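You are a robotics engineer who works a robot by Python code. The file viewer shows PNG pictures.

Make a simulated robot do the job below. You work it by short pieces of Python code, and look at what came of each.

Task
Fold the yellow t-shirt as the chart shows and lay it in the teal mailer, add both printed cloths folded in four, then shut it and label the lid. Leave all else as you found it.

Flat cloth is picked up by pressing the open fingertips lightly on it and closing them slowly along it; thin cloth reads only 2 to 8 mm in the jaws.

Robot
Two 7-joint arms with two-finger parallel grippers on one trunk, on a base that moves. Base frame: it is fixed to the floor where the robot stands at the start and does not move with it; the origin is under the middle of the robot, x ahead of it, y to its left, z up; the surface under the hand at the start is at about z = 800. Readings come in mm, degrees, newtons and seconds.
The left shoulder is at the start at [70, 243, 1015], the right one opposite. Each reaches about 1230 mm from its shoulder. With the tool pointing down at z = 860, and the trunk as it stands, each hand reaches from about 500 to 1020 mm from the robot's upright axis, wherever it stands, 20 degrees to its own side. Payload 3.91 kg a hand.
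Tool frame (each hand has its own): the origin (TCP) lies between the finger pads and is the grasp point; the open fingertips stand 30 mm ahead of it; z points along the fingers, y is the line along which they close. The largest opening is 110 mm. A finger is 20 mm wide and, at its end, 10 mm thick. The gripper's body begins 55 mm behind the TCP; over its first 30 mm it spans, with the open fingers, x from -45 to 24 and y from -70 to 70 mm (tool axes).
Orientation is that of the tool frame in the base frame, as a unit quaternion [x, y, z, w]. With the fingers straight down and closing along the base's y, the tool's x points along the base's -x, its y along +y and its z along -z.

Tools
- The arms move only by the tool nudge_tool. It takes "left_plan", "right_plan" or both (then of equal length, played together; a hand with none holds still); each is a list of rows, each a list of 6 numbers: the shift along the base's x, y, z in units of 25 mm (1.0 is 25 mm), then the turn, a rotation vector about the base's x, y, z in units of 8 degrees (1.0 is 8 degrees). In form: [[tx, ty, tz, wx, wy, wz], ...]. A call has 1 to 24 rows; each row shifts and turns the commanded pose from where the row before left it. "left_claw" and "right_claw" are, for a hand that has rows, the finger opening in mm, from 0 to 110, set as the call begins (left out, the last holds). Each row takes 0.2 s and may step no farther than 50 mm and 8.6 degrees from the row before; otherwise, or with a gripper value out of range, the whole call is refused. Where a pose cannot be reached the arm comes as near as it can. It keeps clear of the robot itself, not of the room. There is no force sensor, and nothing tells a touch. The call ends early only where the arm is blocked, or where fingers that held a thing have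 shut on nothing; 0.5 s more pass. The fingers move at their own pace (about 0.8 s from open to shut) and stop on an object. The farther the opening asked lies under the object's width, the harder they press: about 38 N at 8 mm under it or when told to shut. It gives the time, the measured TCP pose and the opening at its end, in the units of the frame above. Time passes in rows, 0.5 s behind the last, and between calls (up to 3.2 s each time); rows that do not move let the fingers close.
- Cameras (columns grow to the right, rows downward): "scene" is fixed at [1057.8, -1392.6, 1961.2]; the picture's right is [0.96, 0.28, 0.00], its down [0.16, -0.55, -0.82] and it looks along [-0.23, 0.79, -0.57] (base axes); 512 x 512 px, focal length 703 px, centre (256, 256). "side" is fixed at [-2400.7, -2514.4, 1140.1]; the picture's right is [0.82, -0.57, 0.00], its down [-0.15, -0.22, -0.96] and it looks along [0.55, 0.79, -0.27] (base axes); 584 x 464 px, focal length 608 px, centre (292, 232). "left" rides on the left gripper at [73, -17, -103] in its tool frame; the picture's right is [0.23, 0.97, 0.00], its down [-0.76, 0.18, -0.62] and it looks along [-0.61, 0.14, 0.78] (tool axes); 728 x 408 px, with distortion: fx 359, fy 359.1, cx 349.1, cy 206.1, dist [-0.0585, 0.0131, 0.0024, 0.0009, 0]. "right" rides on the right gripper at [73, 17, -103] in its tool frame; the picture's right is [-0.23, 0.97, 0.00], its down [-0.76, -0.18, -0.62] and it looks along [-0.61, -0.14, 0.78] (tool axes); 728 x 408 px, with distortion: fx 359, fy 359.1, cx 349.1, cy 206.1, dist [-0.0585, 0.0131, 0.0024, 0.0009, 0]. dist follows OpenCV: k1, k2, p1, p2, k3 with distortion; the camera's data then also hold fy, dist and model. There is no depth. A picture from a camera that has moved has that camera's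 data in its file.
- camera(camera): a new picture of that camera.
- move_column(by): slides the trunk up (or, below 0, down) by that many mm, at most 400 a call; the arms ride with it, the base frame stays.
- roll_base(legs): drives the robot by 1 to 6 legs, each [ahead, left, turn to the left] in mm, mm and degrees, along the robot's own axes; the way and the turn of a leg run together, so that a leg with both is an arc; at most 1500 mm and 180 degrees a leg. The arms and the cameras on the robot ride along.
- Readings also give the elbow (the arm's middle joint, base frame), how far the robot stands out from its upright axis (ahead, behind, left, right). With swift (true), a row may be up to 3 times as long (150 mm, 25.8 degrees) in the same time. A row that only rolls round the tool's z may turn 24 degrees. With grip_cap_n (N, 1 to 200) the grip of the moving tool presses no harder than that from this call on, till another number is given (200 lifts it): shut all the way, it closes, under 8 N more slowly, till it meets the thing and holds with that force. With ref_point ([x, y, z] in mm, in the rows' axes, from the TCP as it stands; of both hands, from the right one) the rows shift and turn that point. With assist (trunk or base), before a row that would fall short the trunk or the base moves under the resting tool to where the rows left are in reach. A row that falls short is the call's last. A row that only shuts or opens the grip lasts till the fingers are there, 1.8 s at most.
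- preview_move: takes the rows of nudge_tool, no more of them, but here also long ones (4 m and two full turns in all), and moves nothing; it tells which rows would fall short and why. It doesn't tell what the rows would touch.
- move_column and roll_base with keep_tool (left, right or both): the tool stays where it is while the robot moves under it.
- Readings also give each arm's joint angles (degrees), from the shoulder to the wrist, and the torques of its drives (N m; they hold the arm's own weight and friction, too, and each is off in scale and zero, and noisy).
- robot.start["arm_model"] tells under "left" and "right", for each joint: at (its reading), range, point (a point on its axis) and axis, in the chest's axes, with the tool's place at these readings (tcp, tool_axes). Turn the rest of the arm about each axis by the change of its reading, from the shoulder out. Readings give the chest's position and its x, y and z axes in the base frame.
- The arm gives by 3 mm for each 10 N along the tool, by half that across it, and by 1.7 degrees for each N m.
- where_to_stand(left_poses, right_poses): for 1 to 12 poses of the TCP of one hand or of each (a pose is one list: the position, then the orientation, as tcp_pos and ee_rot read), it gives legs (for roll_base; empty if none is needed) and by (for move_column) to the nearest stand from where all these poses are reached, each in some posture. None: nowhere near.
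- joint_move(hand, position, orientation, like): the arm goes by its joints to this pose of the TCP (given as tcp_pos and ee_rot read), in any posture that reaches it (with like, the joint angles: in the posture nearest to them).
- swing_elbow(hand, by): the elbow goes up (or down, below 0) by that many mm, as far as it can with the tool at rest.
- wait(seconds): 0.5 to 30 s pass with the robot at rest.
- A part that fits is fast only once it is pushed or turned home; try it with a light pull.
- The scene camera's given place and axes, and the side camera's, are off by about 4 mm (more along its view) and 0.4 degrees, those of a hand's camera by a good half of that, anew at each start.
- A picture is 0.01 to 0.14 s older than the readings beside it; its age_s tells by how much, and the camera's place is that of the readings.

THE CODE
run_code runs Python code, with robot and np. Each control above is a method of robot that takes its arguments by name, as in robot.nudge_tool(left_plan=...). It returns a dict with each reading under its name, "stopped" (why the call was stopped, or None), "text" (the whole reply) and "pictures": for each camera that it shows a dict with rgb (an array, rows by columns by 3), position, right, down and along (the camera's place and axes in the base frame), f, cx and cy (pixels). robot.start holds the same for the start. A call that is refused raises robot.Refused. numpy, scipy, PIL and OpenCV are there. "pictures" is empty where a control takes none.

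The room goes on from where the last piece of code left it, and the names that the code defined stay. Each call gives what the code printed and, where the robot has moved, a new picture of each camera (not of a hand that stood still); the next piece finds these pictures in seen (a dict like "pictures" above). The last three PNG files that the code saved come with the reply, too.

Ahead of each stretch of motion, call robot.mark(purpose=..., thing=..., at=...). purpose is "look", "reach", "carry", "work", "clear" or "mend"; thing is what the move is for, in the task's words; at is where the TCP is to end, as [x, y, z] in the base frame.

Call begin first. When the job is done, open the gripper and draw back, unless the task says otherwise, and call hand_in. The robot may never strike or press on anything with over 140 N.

Request:
begin()

```text
The code runs in /workdir/runs/start0.
clock: 0.0
left_tcp_pos: [717.2, 204.5, 964.0]
left_ee_rot: [0.001, 1.0, 0.001, -0.001]
left_grip_width: 110.0
left_joint angles: [99.7, 48.9, -85.9, 110.5, 99.6, -98.3, 62.5]
left_joint torques: [49.75, -2.66, 25.77, -3.0, -0.13, 0.02, -0.29]
left_elbow: [448.0, 626.0, 1082.0]
right_tcp_pos: [689.6, -268.2, 1014.8]
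right_ee_rot: [0.0, 1.0, 0.0, -0.001]
right_grip_width: 110.0
right_joint angles: [109.6, 55.4, -92.1, 112.5, 105.4, -98.4, 58.1]
right_joint torques: [38.78, -6.73, 17.74, -1.99, -0.26, -0.13, 0.02]
right_elbow: [388.0, -667.0, 1127.0]
trunk travel left (down, up): [-460.0, 480.0]
robot x, y, heading: [1.4, 3.6, -0.0]
stands out: [780.0, 270.0, 710.0, 750.0]
chest position: [9.4, -0.4, 1014.0]
chest axes: [[1.0, 0.0, -0.0092], [0.0, 1.0, 0.0004], [0.0092, -0.0004, 1.0]]
at 0 s; pictures: scene, right, left, side
```

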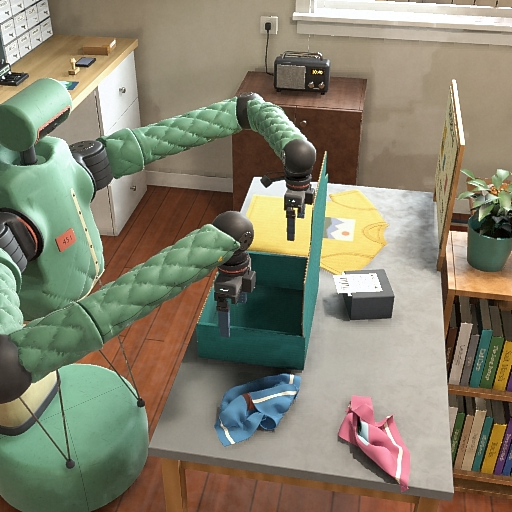

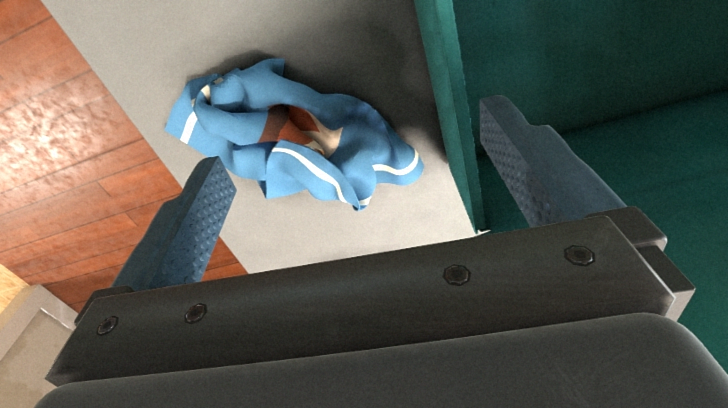

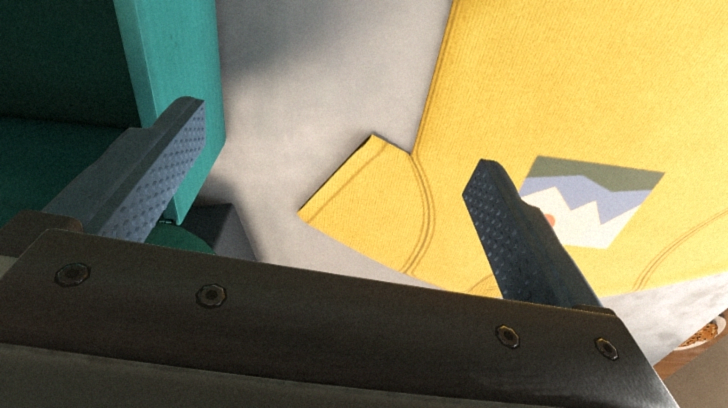

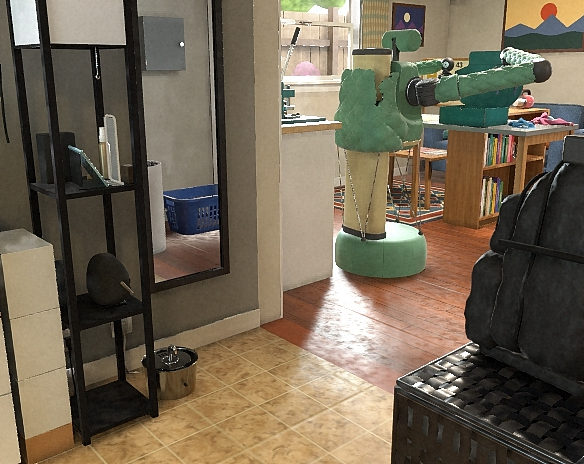

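```python
import numpy as np, cv2, json
from PIL import Image
S=robot.start
print(S.keys())
for k,v in S.items():
    if k not in('pictures','text'): print(k, v)
print(S['text'])
for n,p in S['pictures'].items():
    print(n,{k:(v if k!='rgb' else v.shape) for k,v in p.items()})
def save(img,name,box=None,sc=3):
    a=img if box is None else img[box[1]:box[3],box[0]:box[2]]
    Image.fromarray(a).resize((int(a.shape[1]*sc),int(a.shape[0]*sc)),Image.LANCZOS).save(name)
P=S['pictures']
save(P['scene']['rgb'],'a.png',(180,60,512,340),4)
save(P['scene']['rgb'],'b.png',(140,230,480,512),4)
save(P['side']['rgb'],'c.png',(400,20,584,160),6)
```

```text
dict_keys(['stopped', 'text', 'clock', 'left_tcp_pos', 'left_ee_rot', 'left_grip_width', 'left_joint angles', 'left_joint torques', 'left_elbow', 'right_tcp_pos', 'right_ee_rot', 'right_grip_width', 'right_joint angles', 'right_joint torques', 'right_elbow', 'trunk travel left (down, up)', 'robot x, y, heading', 'stands out', 'chest position', 'chest axes', 'pictures', 'arm_model'])
stopped None
clock 0.0
left_tcp_pos [717.2, 204.5, 964.0]
left_ee_rot [0.001, 1.0, 0.001, -0.001]
left_grip_width 110.0
left_joint angles [99.7, 48.9, -85.9, 110.5, 99.6, -98.3, 62.5]
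left_joint torques [49.75, -2.66, 25.77, -3.0, -0.13, 0.02, -0.29]
left_elbow [448.0, 626.0, 1082.0]
right_tcp_pos [689.6, -268.2, 1014.8]
right_ee_rot [0.0, 1.0, 0.0, -0.001]
right_grip_width 110.0
right_joint angles [109.6, 55.4, -92.1, 112.5, 105.4, -98.4, 58.1]
right_joint torques [38.78, -6.73, 17.74, -1.99, -0.26, -0.13, 0.02]
right_elbow [388.0, -667.0, 1127.0]
trunk travel left (down, up) [-460.0, 480.0]
robot x, y, heading [1.4, 3.6, -0.0]
stands out [780.0, 270.0, 710.0, 750.0]
chest position [9.4, -0.4, 1014.0]
chest axes [[1.0, 0.0, -0.0092], [0.0, 1.0, 0.0004], [0.0092, -0.0004, 1.0]]
arm_model {'left': {'at': [99.71, 48.87, -85.89, 110.53, 99.61, -98.26, 62.5], 'range': [[-66.0, 170.0], [-23.0, 147.0], [-147.0, 147.0], [2.0, 144.0], [-164.0, 164.0], [-115.0, 115.0], [-172.0, 172.0]], 'point': [[60.6, 156.3, 1.2], [60.6, 242.9, 1.2], [165.6, 365.1, 20.1], [437.6, 626.0, 71.9], [542.0, 503.3, 102.6], [695.9, 205.0, 153.7], [696.9, 205.1, 98.7]], 'axis': [[0.0, -1.0, 0.0004], [-0.1778, 0.0004, 0.9841], [-0.6473, -0.7533, -0.1166], [0.2305, -0.0475, -0.9719], [-0.4534, 0.8785, -0.1505], [-0.8874, -0.4607, -0.016], [-0.0175, -0.0012, 0.9998]], 'slides': [False, False, False, False, False, False, False], 'tcp': [699.2, 205.3, -36.3], 'tool_axes': [[-0.9998, 0.0012, -0.0175], [0.0011, 1.0, 0.0012], [0.0175, 0.0012, -0.9998]]}, 'right': {'at': [109.59, 55.4, -92.05, 112.52, 105.36, -98.43, 58.07], 'range': [[-66.0, 170.0], [-23.0, 147.0], [-147.0, 147.0], [2.0, 144.0], [-164.0, 164.0], [-115.0, 115.0], [-172.0, 172.0]], 'point': [[60.6, -155.4, 1.4], [60.6, -242.1, 1.4], [147.1, -375.6, 33.2], [378.1, -666.1, 116.5], [490.7, -552.2, 151.5], [667.4, -267.2, 204.2], [668.4, -267.2, 149.2]], 'axis': [[0.0, -1.0, 0.0004], [0.344, -0.0004, -0.939], [0.5331, -0.8231, 0.1957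], [-0.3161, 0.0207, 0.9485], [0.5207, 0.8395, 0.1552], [0.8485, -0.529, 0.015], [0.0173, -0.0006, -0.9999]], 'slides': [False, False, False, False, False, False, False], 'tcp': [670.7, -267.3, 14.2], 'tool_axes': [[-0.9999, 0.0001, -0.0173], [0.0001, 1.0, -0.0006], [0.0173, -0.0006, -0.9999]]}}
clock: 0.0
left_tcp_pos: [717.2, 204.5, 964.0]
left_ee_rot: [0.001, 1.0, 0.001, -0.001]
left_grip_width: 110.0
left_joint angles: [99.7, 48.9, -85.9, 110.5, 99.6, -98.3, 62.5]
left_joint torques: [49.75, -2.66, 25.77, -3.0, -0.13, 0.02, -0.29]
left_elbow: [448.0, 626.0, 1082.0]
right_tcp_pos: [689.6, -268.2, 1014.8]
right_ee_rot: [0.0, 1.0, 0.0, -0.001]
right_grip_width: 110.0
right_joint angles: [109.6, 55.4, -92.1, 112.5, 105.4, -98.4, 58.1]
right_joint torques: [38.78, -6.73, 17.74, -1.99, -0.26, -0.13, 0.02]
right_elbow: [388.0, -667.0, 1127.0]
trunk travel left (down, up): [-460.0, 480.0]
robot x, y, heading: [1.4, 3.6, -0.0]
stands out: [780.0, 270.0, 710.0, 750.0]
chest position: [9.4, -0.4, 1014.0]
chest axes: [[1.0, 0.0, -0.0092], [0.0, 1.0, 0.0004], [0.0092, -0.0004, 1.0]]
scene {'position': array([ 1057.8, -1392.6,  1961.2]), 'right': array([0.9592, 0.2827, 0.    ]), 'down': array([ 0.1609, -0.5462, -0.8221]), 'along': array([-0.2324,  0.7886, -0.5694]), 'f': 703.4, 'cx': 256.0, 'cy': 256.0, 'age_s': 0.052, 'rgb': (512, 512, 3)}
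right {'position': array([ 617.2, -251.2, 1117.2]), 'right': array([ 0.2267,  0.9739, -0.002 ]), 'down': array([ 0.7628, -0.1763,  0.622 ]), 'along': array([ 0.6055, -0.1426, -0.7829]), 'f': 359.0, 'cx': 349.1, 'cy': 206.1, 'fy': 359.1, 'dist': array([-0.0585,  0.0131,  0.0024,  0.0009,  0.    ]), 'model': 'radial', 'age_s': 0.024, 'rgb': (408, 728, 3)}
left {'position': array([ 643.5,  186.9, 1066.7]), 'right': array([-2.266e-01,  9.740e-01,  5.000e-04]), 'down': array([0.7628, 0.177 , 0.622 ]), 'along': array([ 0.6058,  0.1414, -0.783 ]), 'f': 359.0, 'cx': 349.1, 'cy': 206.1, 'fy': 359.1, 'dist': array([-0.0585,  0.0131,  0.0024,  0.0009,  0.    ]), 'model': 'radial', 'age_s': 0.057, 'rgb': (408, 728, 3)}
side {'position': array([-2400.7, -2514.4,  1140.1]), 'right': array([ 0.8203, -0.5719,  0.    ]), 'down': array([-0.1529, -0.2193, -0.9636]), 'along': array([ 0.5511,  0.7905, -0.2673]), 'f': 608.5, 'cx': 292.0, 'cy': 232.0, 'age_s': 0.033, 'rgb': (464, 584, 3)}
at 0 s; pictures: a.png, b.png, c.png
```

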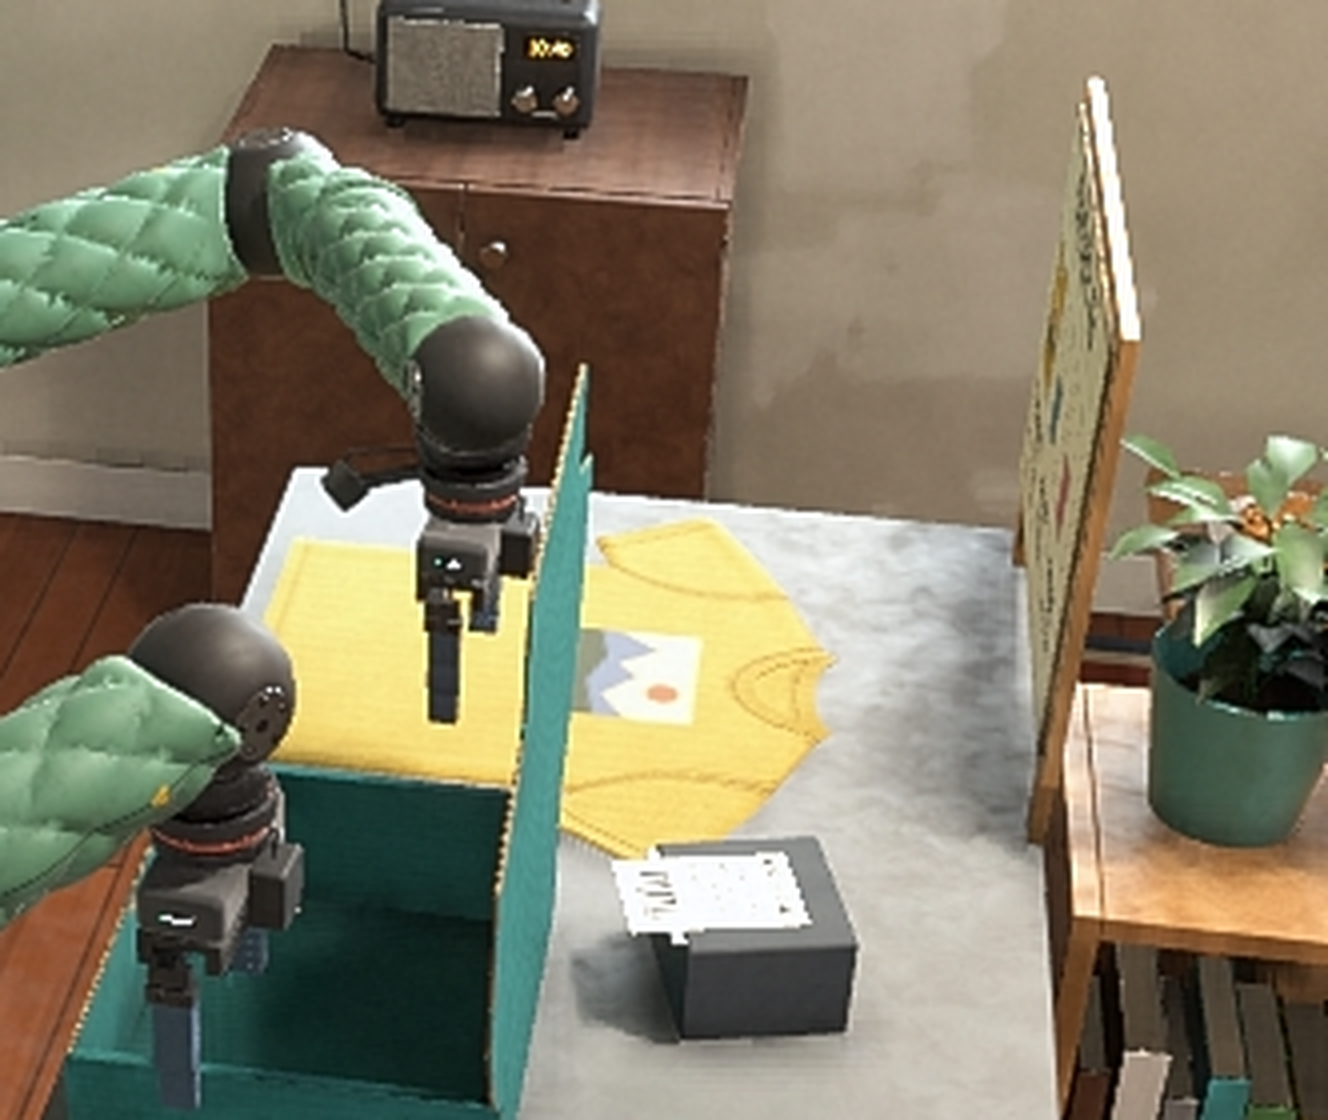

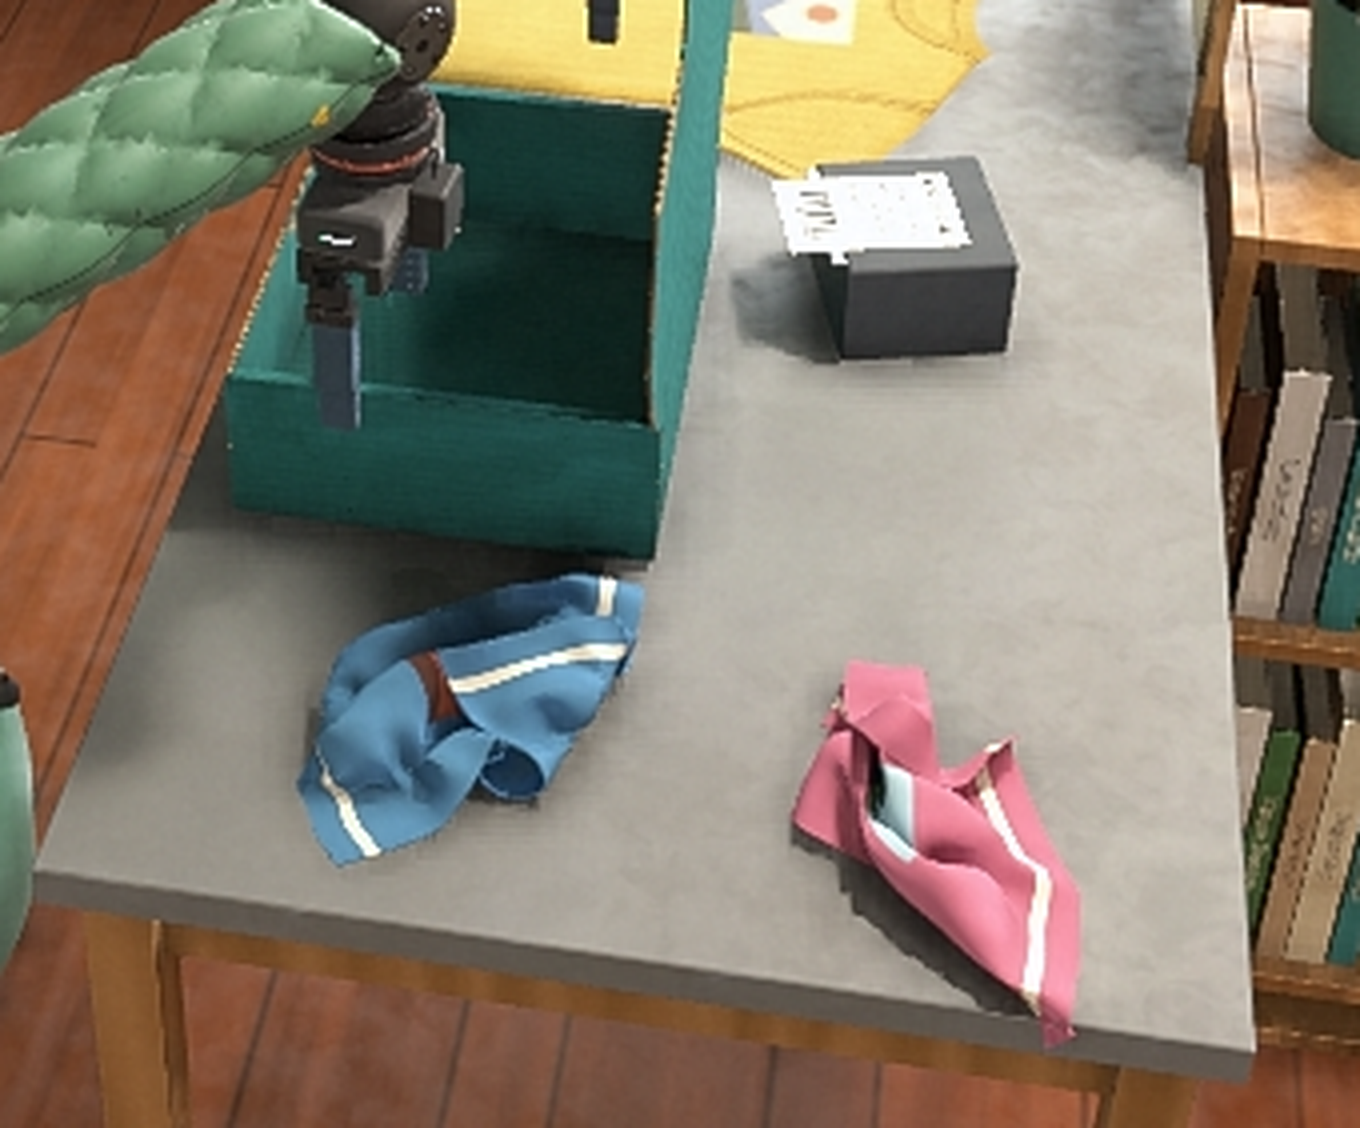

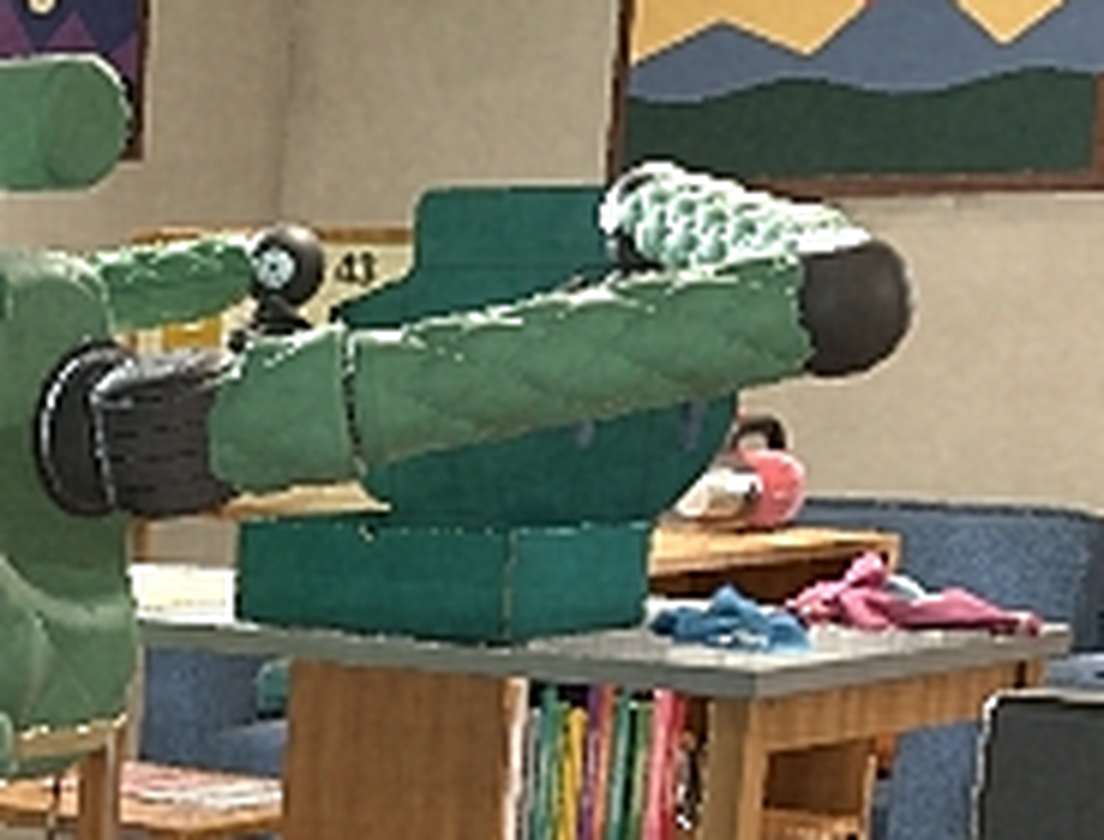

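```python
from scipy.spatial.transform import Rotation as Rot
np.set_printoptions(precision=1,suppress=True,linewidth=160)
def ray(p,u,v):
    if 'dist' in p and p['dist'] is not None:
        K=np.array([[p['f'],0,p['cx']],[0,p.get('fy',p['f']),p['cy']],[0,0,1]])
        x,y=cv2.undistortPoints(np.array([[[u,v]]],float),K,np.array(p['dist'],float))[0,0]
    else:
        x,y=(u-p['cx'])/p['f'],(v-p['cy'])/p['f']
    d=np.array(p['along'])+x*np.array(p['right'])+y*np.array(p['down'])
    return np.array(p['position'],float),d/np.linalg.norm(d)
def onz(p,u,v,z=800):
    o,d=ray(p,u,v); return o+d*(z-o[2])/d[2]
def onplane(p,u,v,ax,val):
    o,d=ray(p,u,v); return o+d*(val-o[ax])/d[ax]
def proj(p,X):
    X=np.atleast_2d(np.array(X,float))-np.array(p['position'])
    c=np.stack([X@p['right'],X@p['down'],X@p['along']],1)
    x=c[:,0]/c[:,2];y=c[:,1]/c[:,2]
    if 'dist' in p and p['dist'] is not None:
        k1,k2,p1,p2,k3=p['dist'];r2=x*x+y*y
        f=1+k1*r2+k2*r2*r2+k3*r2**3
        x,y=x*f+2*p1*x*y+p2*(r2+2*x*x),y*f+p1*(r2+2*y*y)+2*p2*x*y
    return np.stack([p['cx']+p['f']*x,p['cy']+p.get('fy',p['f'])*y],1)
def tri(*obs):
    A=np.zeros((3,3));b=np.zeros(3);R=[]
    for p,u,v in obs:
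        o,d=ray(p,u,v);M=np.eye(3)-np.outer(d,d);A+=M;b+=M@o;R.append((o,M))
    X=np.linalg.solve(A,b)
    return X,[round(float(np.linalg.norm(M@(X-o))),1) for o,M in R]
def ortho(p,x0,x1,y0,y1,z=800,res=1.0,name=None,grid=50):
    # picture: up=+x, left=+y
    xs=np.arange(x1,x0,-res);ys=np.arange(y1,y0,-res)
    X,Y=np.meshgrid(xs,ys,indexing='ij')
    pts=np.stack([X.ravel(),Y.ravel(),np.full(X.size,z)],1)
    uv=proj(p,pts)
    dep=(pts-p['position'])@p['along']
    c=(pts-p['position']); rr=np.hypot(c@p['right'],c@p['down'])/np.maximum(dep,1e-6)
    uv[(dep<=0)|(rr>1.5)]=-10
    uv=uv.reshape(X.shape+(2,)).astype(np.float32)
    im=cv2.remap(p['rgb'],uv[...,0]-0.0,uv[...,1]-0.0,cv2.INTER_CUBIC)
    im=np.ascontiguousarray(im)
    if grid:
        ov=im.copy()
        for x in np.arange(np.ceil(x0/grid)*grid,x1,grid):
            r=int(round((x1-x)/res));cv2.line(ov,(0,r),(im.shape[1],r),(255,0,0),1)
        for y in np.arange(np.ceil(y0/grid)*grid,y1,grid):
            c=int(round((y1-y)/res));cv2.line(ov,(c,0),(c,im.shape[0]),(255,0,0),1)
        im=cv2.addWeighted(ov,0.3,im,0.7,0)
        for x in np.arange(np.ceil(x0/grid)*grid,x1,grid):
            r=int(round((x1-x)/res));cv2.putText(im,str(int(x)),(2,r-2),0,0.4,(255,0,0),1)
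        for y in np.arange(np.ceil(y0/grid)*grid,y1,grid):
            c=int(round((y1-y)/res));cv2.putText(im,str(int(y)),(c+2,12),0,0.4,(255,0,0),1)
    if name: Image.fromarray(im).save(name)
    return im
ortho(P['scene'],400,1250,-750,850,800,1.1,'a.png')
ortho(P['left'],400,1250,-100,850,800,0.9,'b.png')
ortho(P['right'],400,1250,-750,100,800,0.9,'c.png')
```

```text
at 0 s; pictures: a.png, b.png, c.png
```

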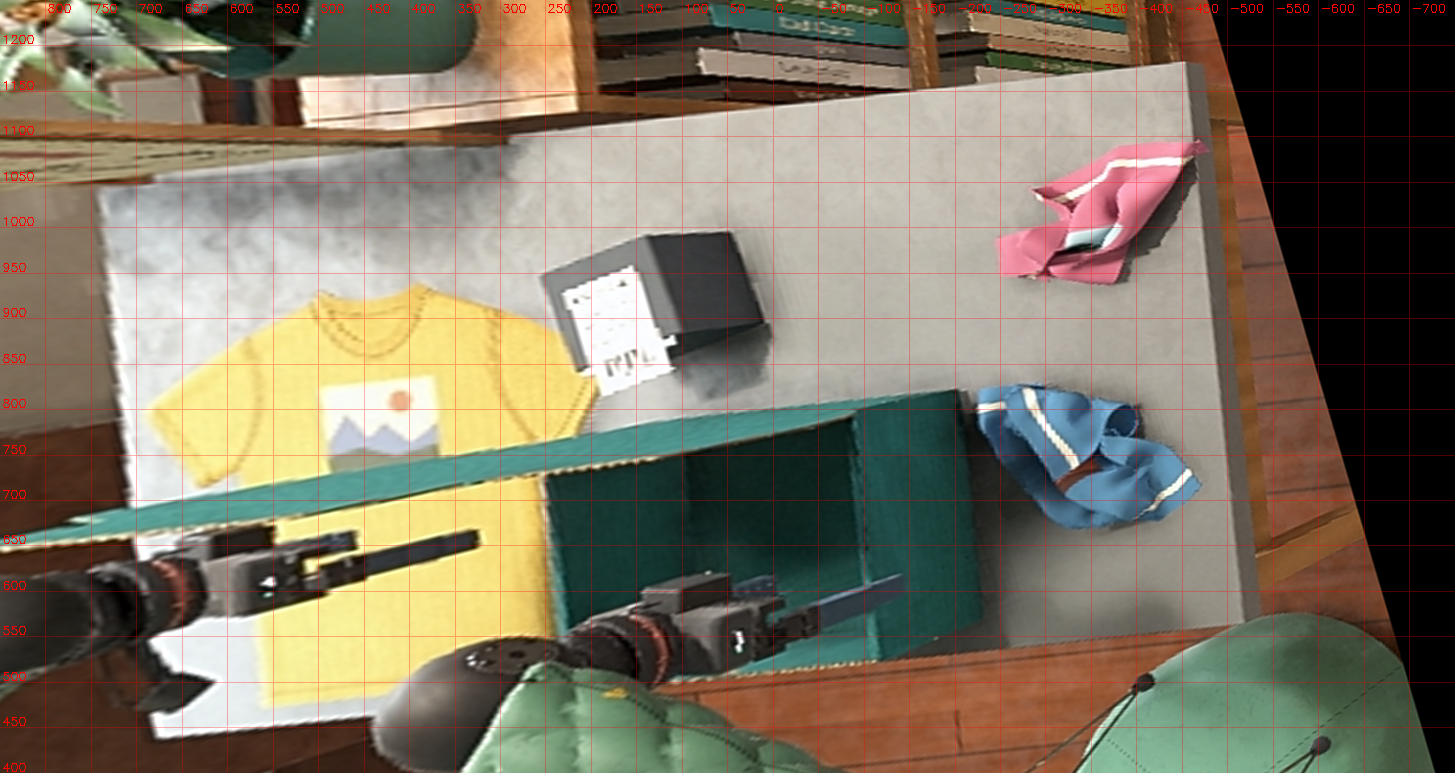

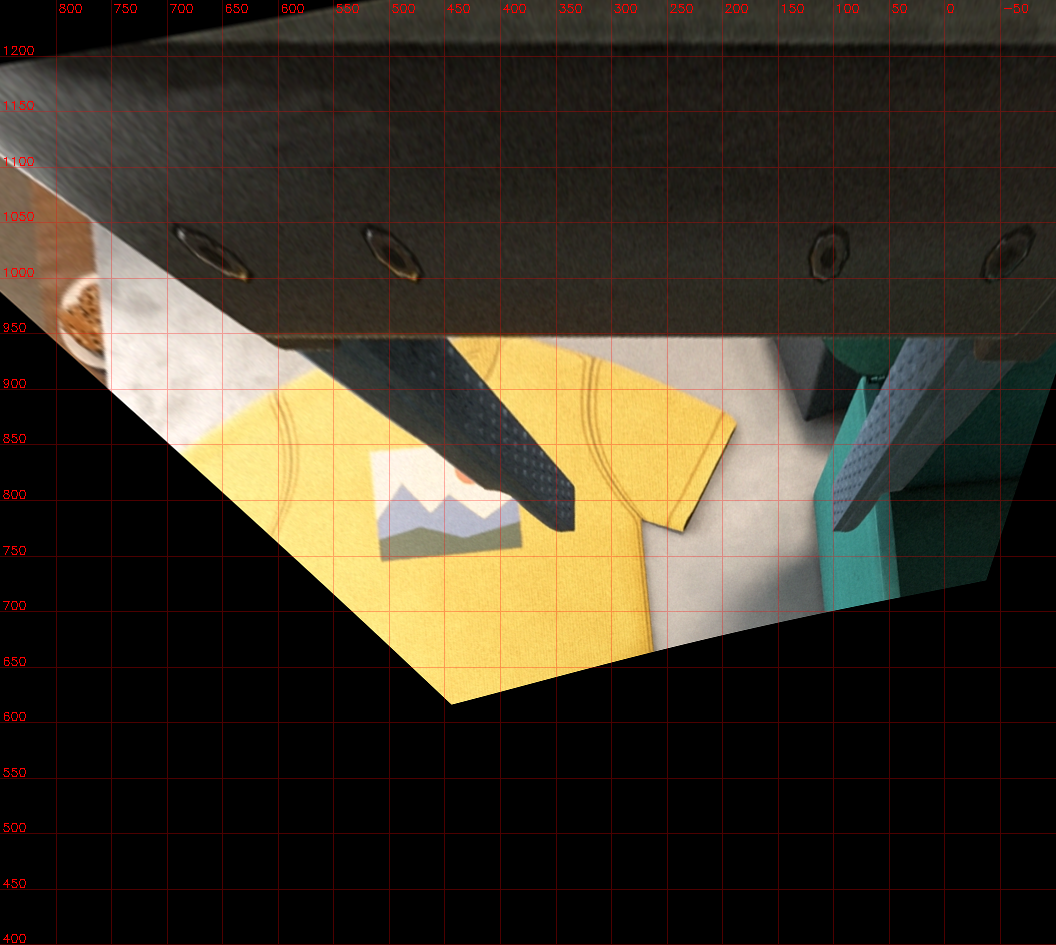

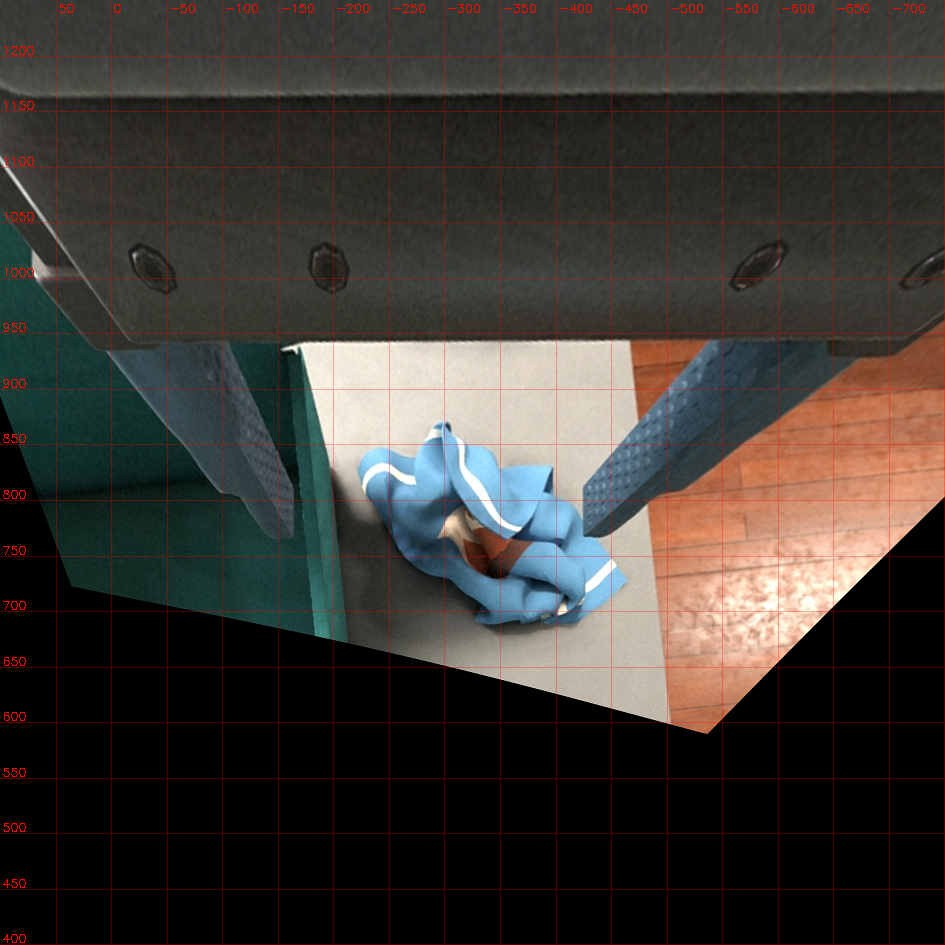

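```python
def crop(p,box,sc,name,step=10):
    a=p['rgb'][box[1]:box[3],box[0]:box[2]]
    im=np.array(Image.fromarray(a).resize((int(a.shape[1]*sc),int(a.shape[0]*sc)),Image.BICUBIC))
    if step:
        for u in range(int(np.ceil(box[0]/step)*step),box[2],step):
            c=int((u-box[0]+0.5)*sc);cv2.line(im,(c,0),(c,8),(255,0,0),1);cv2.putText(im,str(u),(c-10,20),0,0.35,(255,0,0),1)
        for v in range(int(np.ceil(box[1]/step)*step),box[3],step):
            c=int((v-box[1]+0.5)*sc);cv2.line(im,(0,c),(8,c),(255,0,0),1);cv2.putText(im,str(v),(10,c+4),0,0.35,(255,0,0),1)
    Image.fromarray(im).save(name)
    print(name,'box',box,'scale',sc)
print(tri((P['left'],609,248),(P['scene'],354,218.8)))
print(tri((P['right'],165,129),(P['scene'],140+338/4-.5,230+866/4-.5)))
print(tri((P['left'],298,213),(P['scene'],180+640/4-.5,60+858/4-.5)))
crop(P['scene'],(190,140,410,380),5,'a.png')
crop(P['side'],(420,40,584,140),8,'b.png')
crop(P['scene'],(420,70,480,280),6,'c.png')
```

```text
(array([824.4, 489.4, 815.1]), [7.8, 7.8])
(array([ 722. , -466.6,  798.2]), [6.5, 6.5])
(array([841.9, 183.7, 818.9]), [10.0, 10.0])
a.png box (190, 140, 410, 380) scale 5
b.png box (420, 40, 584, 140) scale 8
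c.png box (420, 70, 480, 280) scale 6
at 0 s; pictures: a.png, b.png, c.png
```

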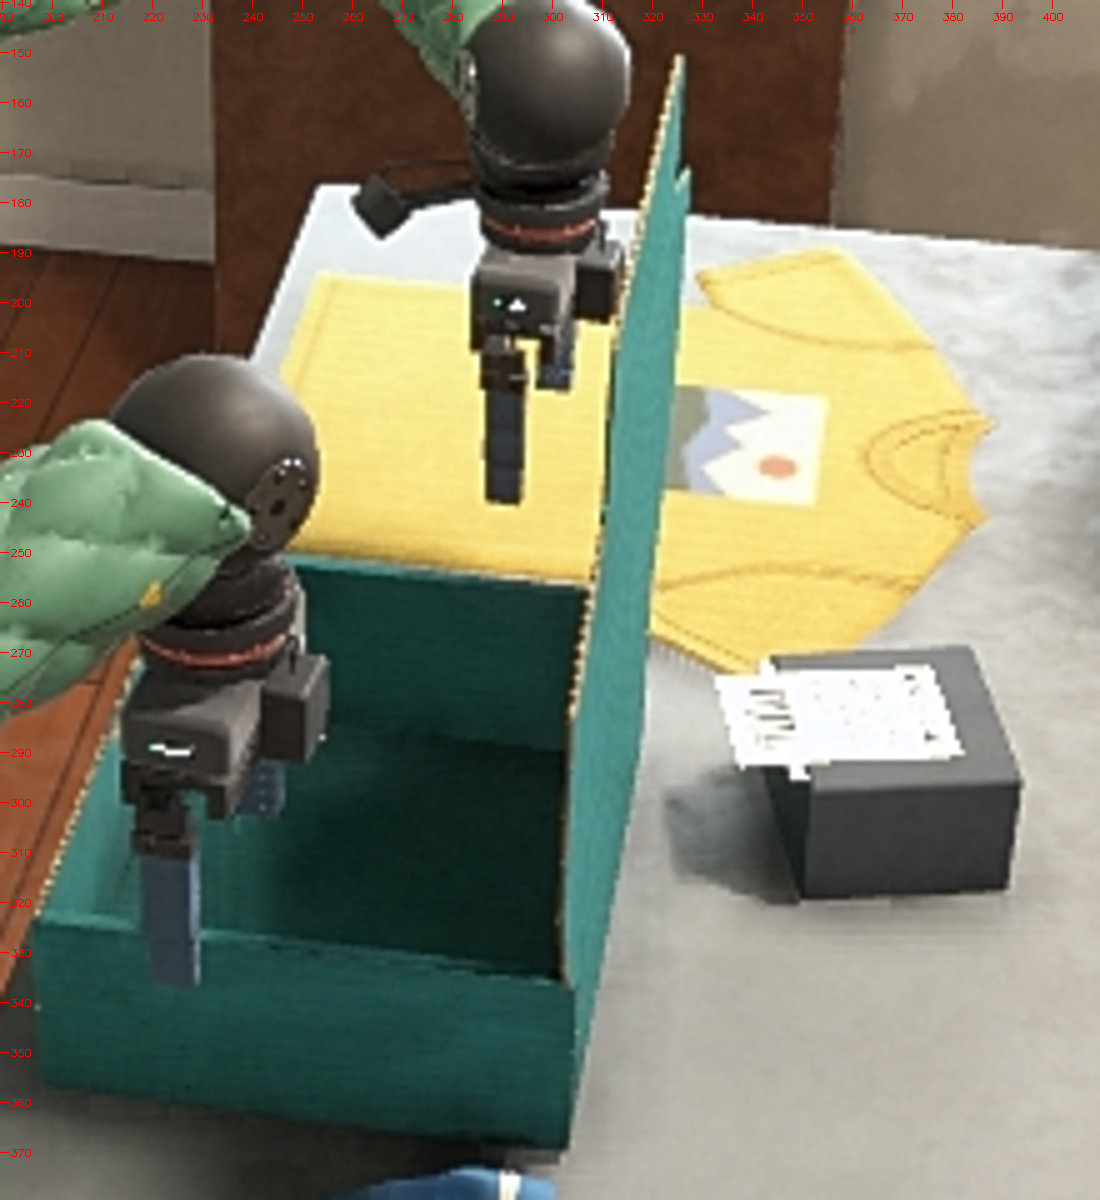

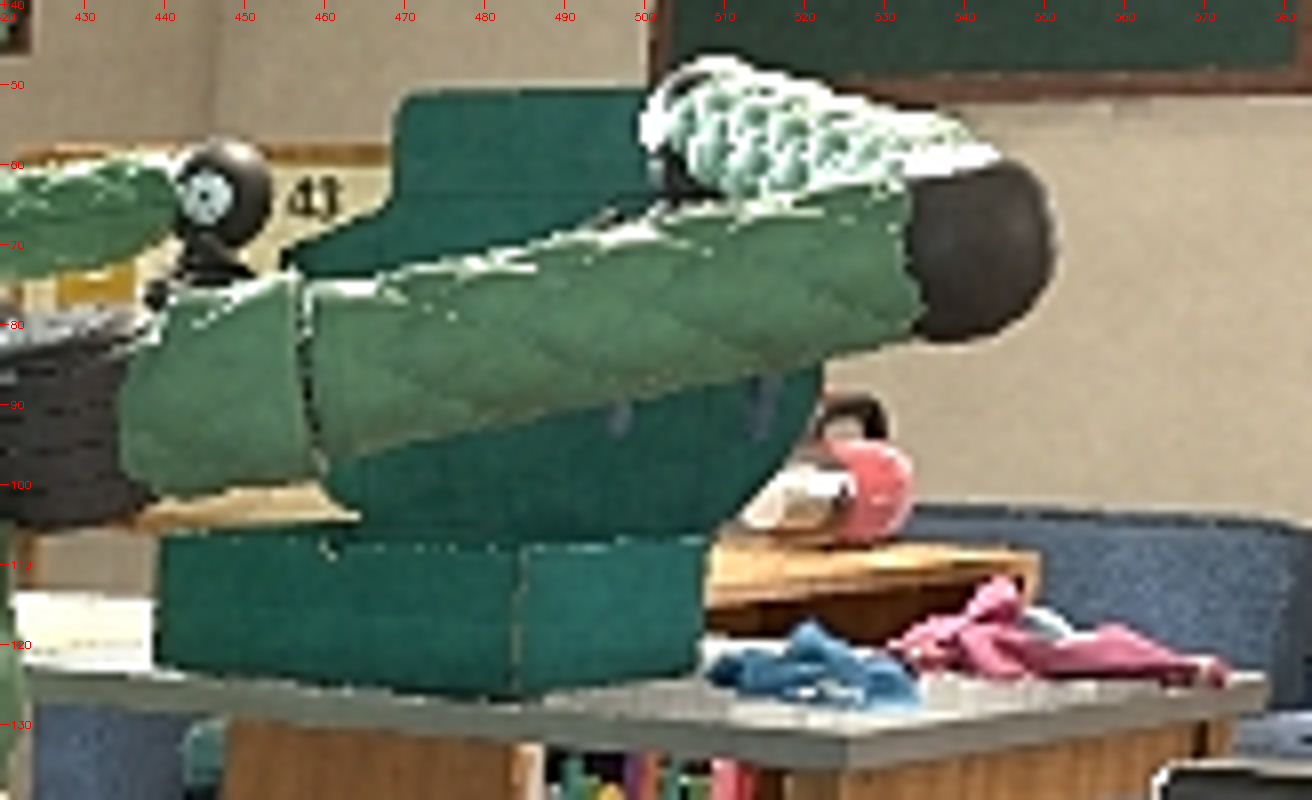

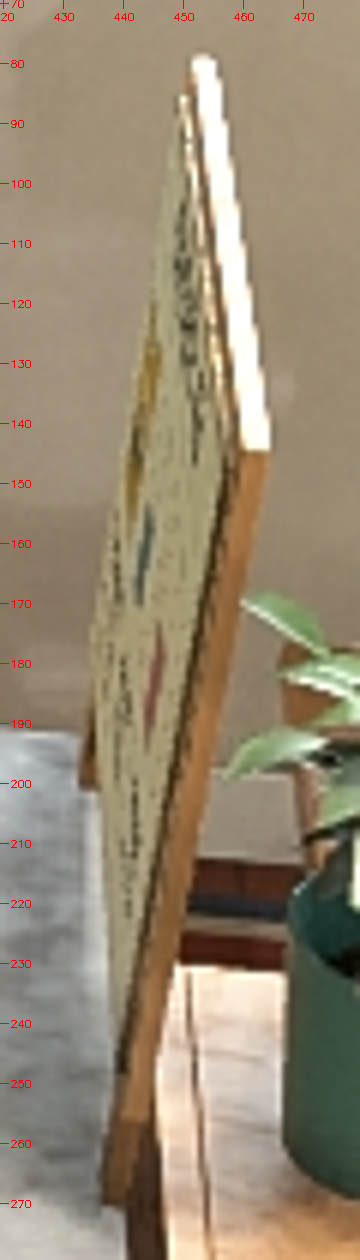

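```python
sc,sd=P['scene'],P['side']
print('lid top left',tri((sc,325.5,151),(sd,470,51)))
print('box near right bottom',tri((sc,198,356.5),(sd,483.5,126.5)))
print('box near right top',tri((sc,196.5,322.5),(sd,484.5,107.5)))
print('box far right bottom',tri((sc,303,369),(sd,507,123.5)))
print('box far right top',tri((sc,304,337),(sd,507.5,106.5)))
print('table near right',tri((sc,149,448),(sd,525,131.5)))
print('table far right',tri((sc,453,492),(sd,577.5,123.5)))
print('chart bottom',onz(sc,438,270),onz(sc,434,201))
print('far left top',onz(sc,307,257,895))
print(proj(sc,[[717.2,204.5-55,934],[717.2,204.5+55,934],[689.6,-268.2-55,985],[689.6,-268.2+55,985]]))
print(proj(sd,[[689.6,-268.2-55,985],[689.6,-268.2+55,985]]))
import inspect
print([m for m in dir(robot) if not m.startswith('_')])
```

```text
lid top left (array([ 787.5,  109.5, 1213.9]), [0.2, 0.2])
box near right bottom (array([ 563.3, -214.7,  784.4]), [0.3, 0.3])
box near right top (array([ 563.5, -211.7,  891.8]), [1.8, 1.8])
box far right bottom (array([ 819.2, -187. ,  786. ]), [0.1, 0.1])
box far right top (array([ 816.3, -183.3,  886. ]), [2.2, 2.2])
table near right (array([ 557. , -499.3,  778.5]), [3.9, 3.9])
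table far right (array([1182. , -431.7,  782.3]), [5.1, 5.1])
chart bottom [1095.4  294.2  800. ] [1052.6  682.9  800. ]
far left top [753.9 117.9 895. ]
[[296.9 236.3]
 [306.2 215.7]
 [231.9 331.4]
 [247.2 300.4]]
[[516.4  91.4]
 [500.1  90.7]]
['Refused', 'start']
at 0 s; pictures: none, as the robot has not moved
```

```python
from scipy.optimize import least_squares
import copy
SC0={k:v for k,v in P['scene'].items() if k!='rgb'}
calpts=[([717.2,204.5-65,934],(290.5,239.7)),([717.2,204.5+55,934],(300.3,217.3)),([689.6,-268.2-65,985],(223.5,336.0)),([689.6,-268.2+55,985],(241.8,302.5))]
def adj(c,x):
    c=dict(c);R=Rot.from_rotvec(np.radians(x[:3]))
    for k in('right','down','along'): c[k]=R.apply(c[k])
    c['position']=np.array(c['position'])+x[3:6]
    return c
def calib():
    def f(x):
        c=adj(SC0,x)
        r=[(proj(c,X)[0]-uv)/0.7 for X,uv in calpts]
        return np.concatenate(r+[x[:3]/0.4,x[3:]/5])
    s=least_squares(f,np.zeros(6));print(np.round(s.x,2).tolist(),s.fun[:-6]*0.7)
    return s.x
SCX=calib()
def fix(p):
    c=adj(SC0,SCX);c['rgb']=p['rgb'];return c
sc=fix(P['scene'])
print(tri((P['left'],609,248),(sc,354.5,219)))
print(tri((P['right'],165,129),(sc,140+338/4-.5,230+866/4-.5)))
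print(tri((P['left'],298,213),(sc,180+640/4-.5,60+858/4-.5)))

# ---------- motion helpers
ST={'r':S}
def cur(h):
    r=ST['r'];return np.array(r[h+'_tcp_pos'],float),Rot.from_quat(r[h+'_ee_rot'])
DOWN=Rot.from_quat([0,1,0,0])
def ori(yaw=0,pitch=0,roll=0):
    # yaw about base z; pitch>0: fingers lean ahead (along the yawed x); roll>0: fingers lean to the yawed +y
    return Rot.from_euler('z',yaw,degrees=True)*Rot.from_euler('x',roll,degrees=True)*Rot.from_euler('y',-pitch,degrees=True)*DOWN
print(ori(0,30).as_matrix()[:,2].round(2).tolist(),ori(0,0,30).as_matrix()[:,2].round(2).tolist())
from scipy.spatial.transform import Slerp
from scipy.interpolate import PchipInterpolator
def dense(start,wps,smooth=True,n=40):
    ps=[np.array(start[0],float)];rs=[start[1]]
    for w in wps:
        ps.append(np.array(w[0],float) if w[0] is not None else ps[-1]);rs.append(w[1] if len(w)>1 and w[1] is not None else rs[-1])
    return np.array(ps),rs
def plan(starts,wpss,step=40,ang=7.5,smooth=True,nmin=1):
    # starts: {hand:(p,R)}, wpss: {hand:[(p,R),...]} same count each -> {hand:[(p,R)...]}
    D={h:dense(starts[h],wpss[h]) for h in wpss}
    m=len(next(iter(D.values()))[0])
    steps=np.broadcast_to(np.array(step,float),(m-1,))
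    seg=np.zeros(m-1)
    for h,(ps,rs) in D.items():
        assert len(ps)==m
        for i in range(m-1):
            seg[i]=max(seg[i],np.linalg.norm(ps[i+1]-ps[i])/steps[i],np.degrees((rs[i+1]*rs[i].inv()).magnitude())/ang,1e-3)
    T=np.r_[0,np.cumsum(seg)]
    N=max(nmin,int(np.ceil(T[-1]-1e-6)))
    while True:
        t=np.linspace(0,T[-1],N+1);out={};ok=True
        for h,(ps,rs) in D.items():
            pp=PchipInterpolator(T,ps)(t) if (smooth and m>2) else np.stack([np.interp(t,T,ps[:,k]) for k in range(3)],1)
            rr=Slerp(T,Rot.concatenate(rs))(np.clip(t,0,T[-1]))
            out[h]=[(pp[i],rr[i]) for i in range(N+1)]
            if np.linalg.norm(np.diff(pp,axis=0),axis=1).max()>49 or np.degrees((rr[1:]*rr[:-1].inv()).magnitude()).max()>8.5: ok=False
        if ok: return out
        N+=1
def torows(seq):
    return [list(map(float,np.r_[(b[0]-a[0])/25,np.degrees((b[1]*a[1].inv()).as_rotvec())/8])) for a,b in zip(seq[:-1],seq[1:])]
def show(r):
    for h in('left','right'):
        print(h,r[h+'_tcp_pos'],r[h+'_ee_rot'],'w',r[h+'_grip_width'],'J',r[h+'_joint angles'],'elb',r[h+'_elbow'])
    print('t',r['clock'],'stopped',r['stopped'],'base',r['robot x, y, heading'],'chest',r['chest position'])
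def go(left=None,right=None,lc=None,rc=None,step=40,ang=7.5,smooth=True,pre=0,post=0,preview=False,quiet=False,nmin=1,**kw):
    W={h:w for h,w in(('left',left),('right',right)) if w is not None}
    seq=plan({h:cur(h) for h in W},W,step,ang,smooth,nmin)
    rows={h:[[0.]*6]*pre+torows(seq[h])+[[0.]*6]*post for h in W}
    n=len(next(iter(rows.values())))
    if preview:
        if n>24:
            k=int(np.ceil(n/24));rows={h:torows(seq[h][::k]+([seq[h][-1]] if (len(seq[h])-1)%k else [])) for h in W}
        r=robot.preview_move(**{h+'_plan':rows[h] for h in W});print(n,'rows;',r['text']);return r
    k=int(np.ceil(n/24));sz=int(np.ceil(n/k))
    for i in range(0,n,sz):
        a={h+'_plan':rows[h][i:i+sz] for h in W}
        if i==0:
            if lc is not None:a['left_claw']=lc
            if rc is not None:a['right_claw']=rc
        r=robot.nudge_tool(**a,**kw);ST['r']=r
        if r['stopped']: print('STOPPED',r['text']);break
    if not quiet: print(n,'rows');show(r)
    return r
def cam(n):
    p=robot.camera(camera=n)['pictures'][n]
    return fix(p) if n=='scene' else p
def handcam(h,p,R):
    s=-1 if h=='left' else 1
    c=dict(P[h]);M=R.as_matrix();M0=Rot.from_quat(S[h+'_ee_rot']).as_matrix()
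    c['position']=np.array(p)+M@np.array([73,17*s,-103.])
    for k in('right','down','along'): c[k]=M@M0.T@P[h][k]
    return c
for pit,tcp in[(50,(790,440,1040)),(45,(770,450,1060)),(50,(740,440,1050))]:
    c=handcam('left',tcp,ori(0,pit));print(c['position'],proj(c,[[1095,294,840],[1052,683,840],[1095,294,1130],[1052,683,1130]]).tolist())
print(onplane(sc,461,144,0,1098),onplane(sc,453,79,0,1058))
go(left=[((740,440,1050),ori(0,50))],preview=True);
```

```text
[0.17, -0.24, -0.27, 2.49, 2.08, 0.55] [-0.2  0.2  0.2  0.   0.8  0.2 -0.7 -0.4]
(array([838.4, 514. , 802.4]), [2.3, 2.3])
(array([ 727.6, -462.8,  800.3]), [0.2, 0.2])
(array([851.4, 187.6, 817.9]), [2.4, 2.4])
[0.5, 0.0, -0.87] [0.0, 0.5, -0.87]
[ 664.2  423.  1050.3] [[222.11448365103644, 17.289415154374694], [540.6062448752369, 79.15538253266487], [172.58457664276423, 259.0370748029756], [504.1916222686019, 316.5009837168276]]
[ 645.5  433.  1081.2] [[218.7154142350316, 37.66154795210386], [514.3043174779629, 91.3702921906802], [166.33782549263674, 262.96385449406625], [490.1856925046758, 315.94922688905194]]
[ 614.2  423.  1060.3] [[231.19269683410204, 29.989784515744816], [517.2728600205567, 85.08554965567501], [187.22372416029975, 246.13538037902526], [483.9563229880173, 298.0170616307278]]
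[1098.   -90.  1371.1] [ 1058.  -2580.2  2386.9]
7 rows; every row is in reach
at 0 s; pictures: scene, side
```

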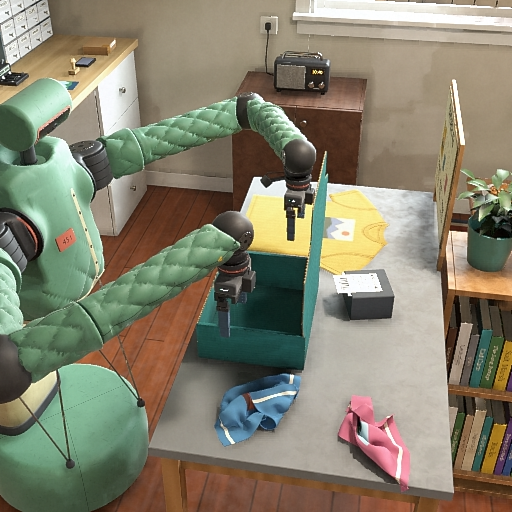

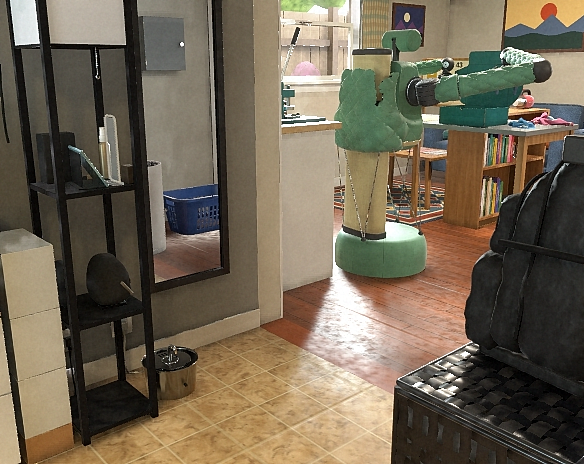

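```python
ch=[[1095,294,840],[1052,683,840],[1095,294,1175],[1052,683,1175]]
c=handcam('left',(770,430,1085),ori(0,54));print(c['position'],proj(c,ch).round().tolist())
robot.mark(purpose='look',thing='folding chart',at=[770,430,1085])
r=go(left=[((715,310,1020),ori(0,20)),((770,430,1085),ori(0,54))])
p=cam('left');CH1=p
Image.fromarray(p['rgb'][::-1,::-1]).resize((1456,816),Image.LANCZOS).save('a.png')
```

```text
[ 643.8  413.  1086.5] [[242.0, -31.0], [553.0, 33.0], [191.0, 239.0], [502.0, 296.0]]
8 rows
left [768.6, 430.2, 1086.2] [0.001, 0.891, -0.001, 0.453] w 110.0 J [100.7, 73.8, -79.9, 118.3, 63.2, -68.0, 48.6] elb [252.0, 752.0, 1056.0]
right [689.5, -266.5, 1015.2] [0.0, 1.0, 0.0, -0.001] w 110.0 J [109.5, 55.3, -92.1, 112.4, 105.3, -98.4, 58.0] elb [389.0, -666.0, 1127.0]
t 2.7 stopped None base [1.4, 3.6, -0.0] chest [8.1, 1.1, 1014.7]
at 3 s; pictures: scene, left, side, a.png
```

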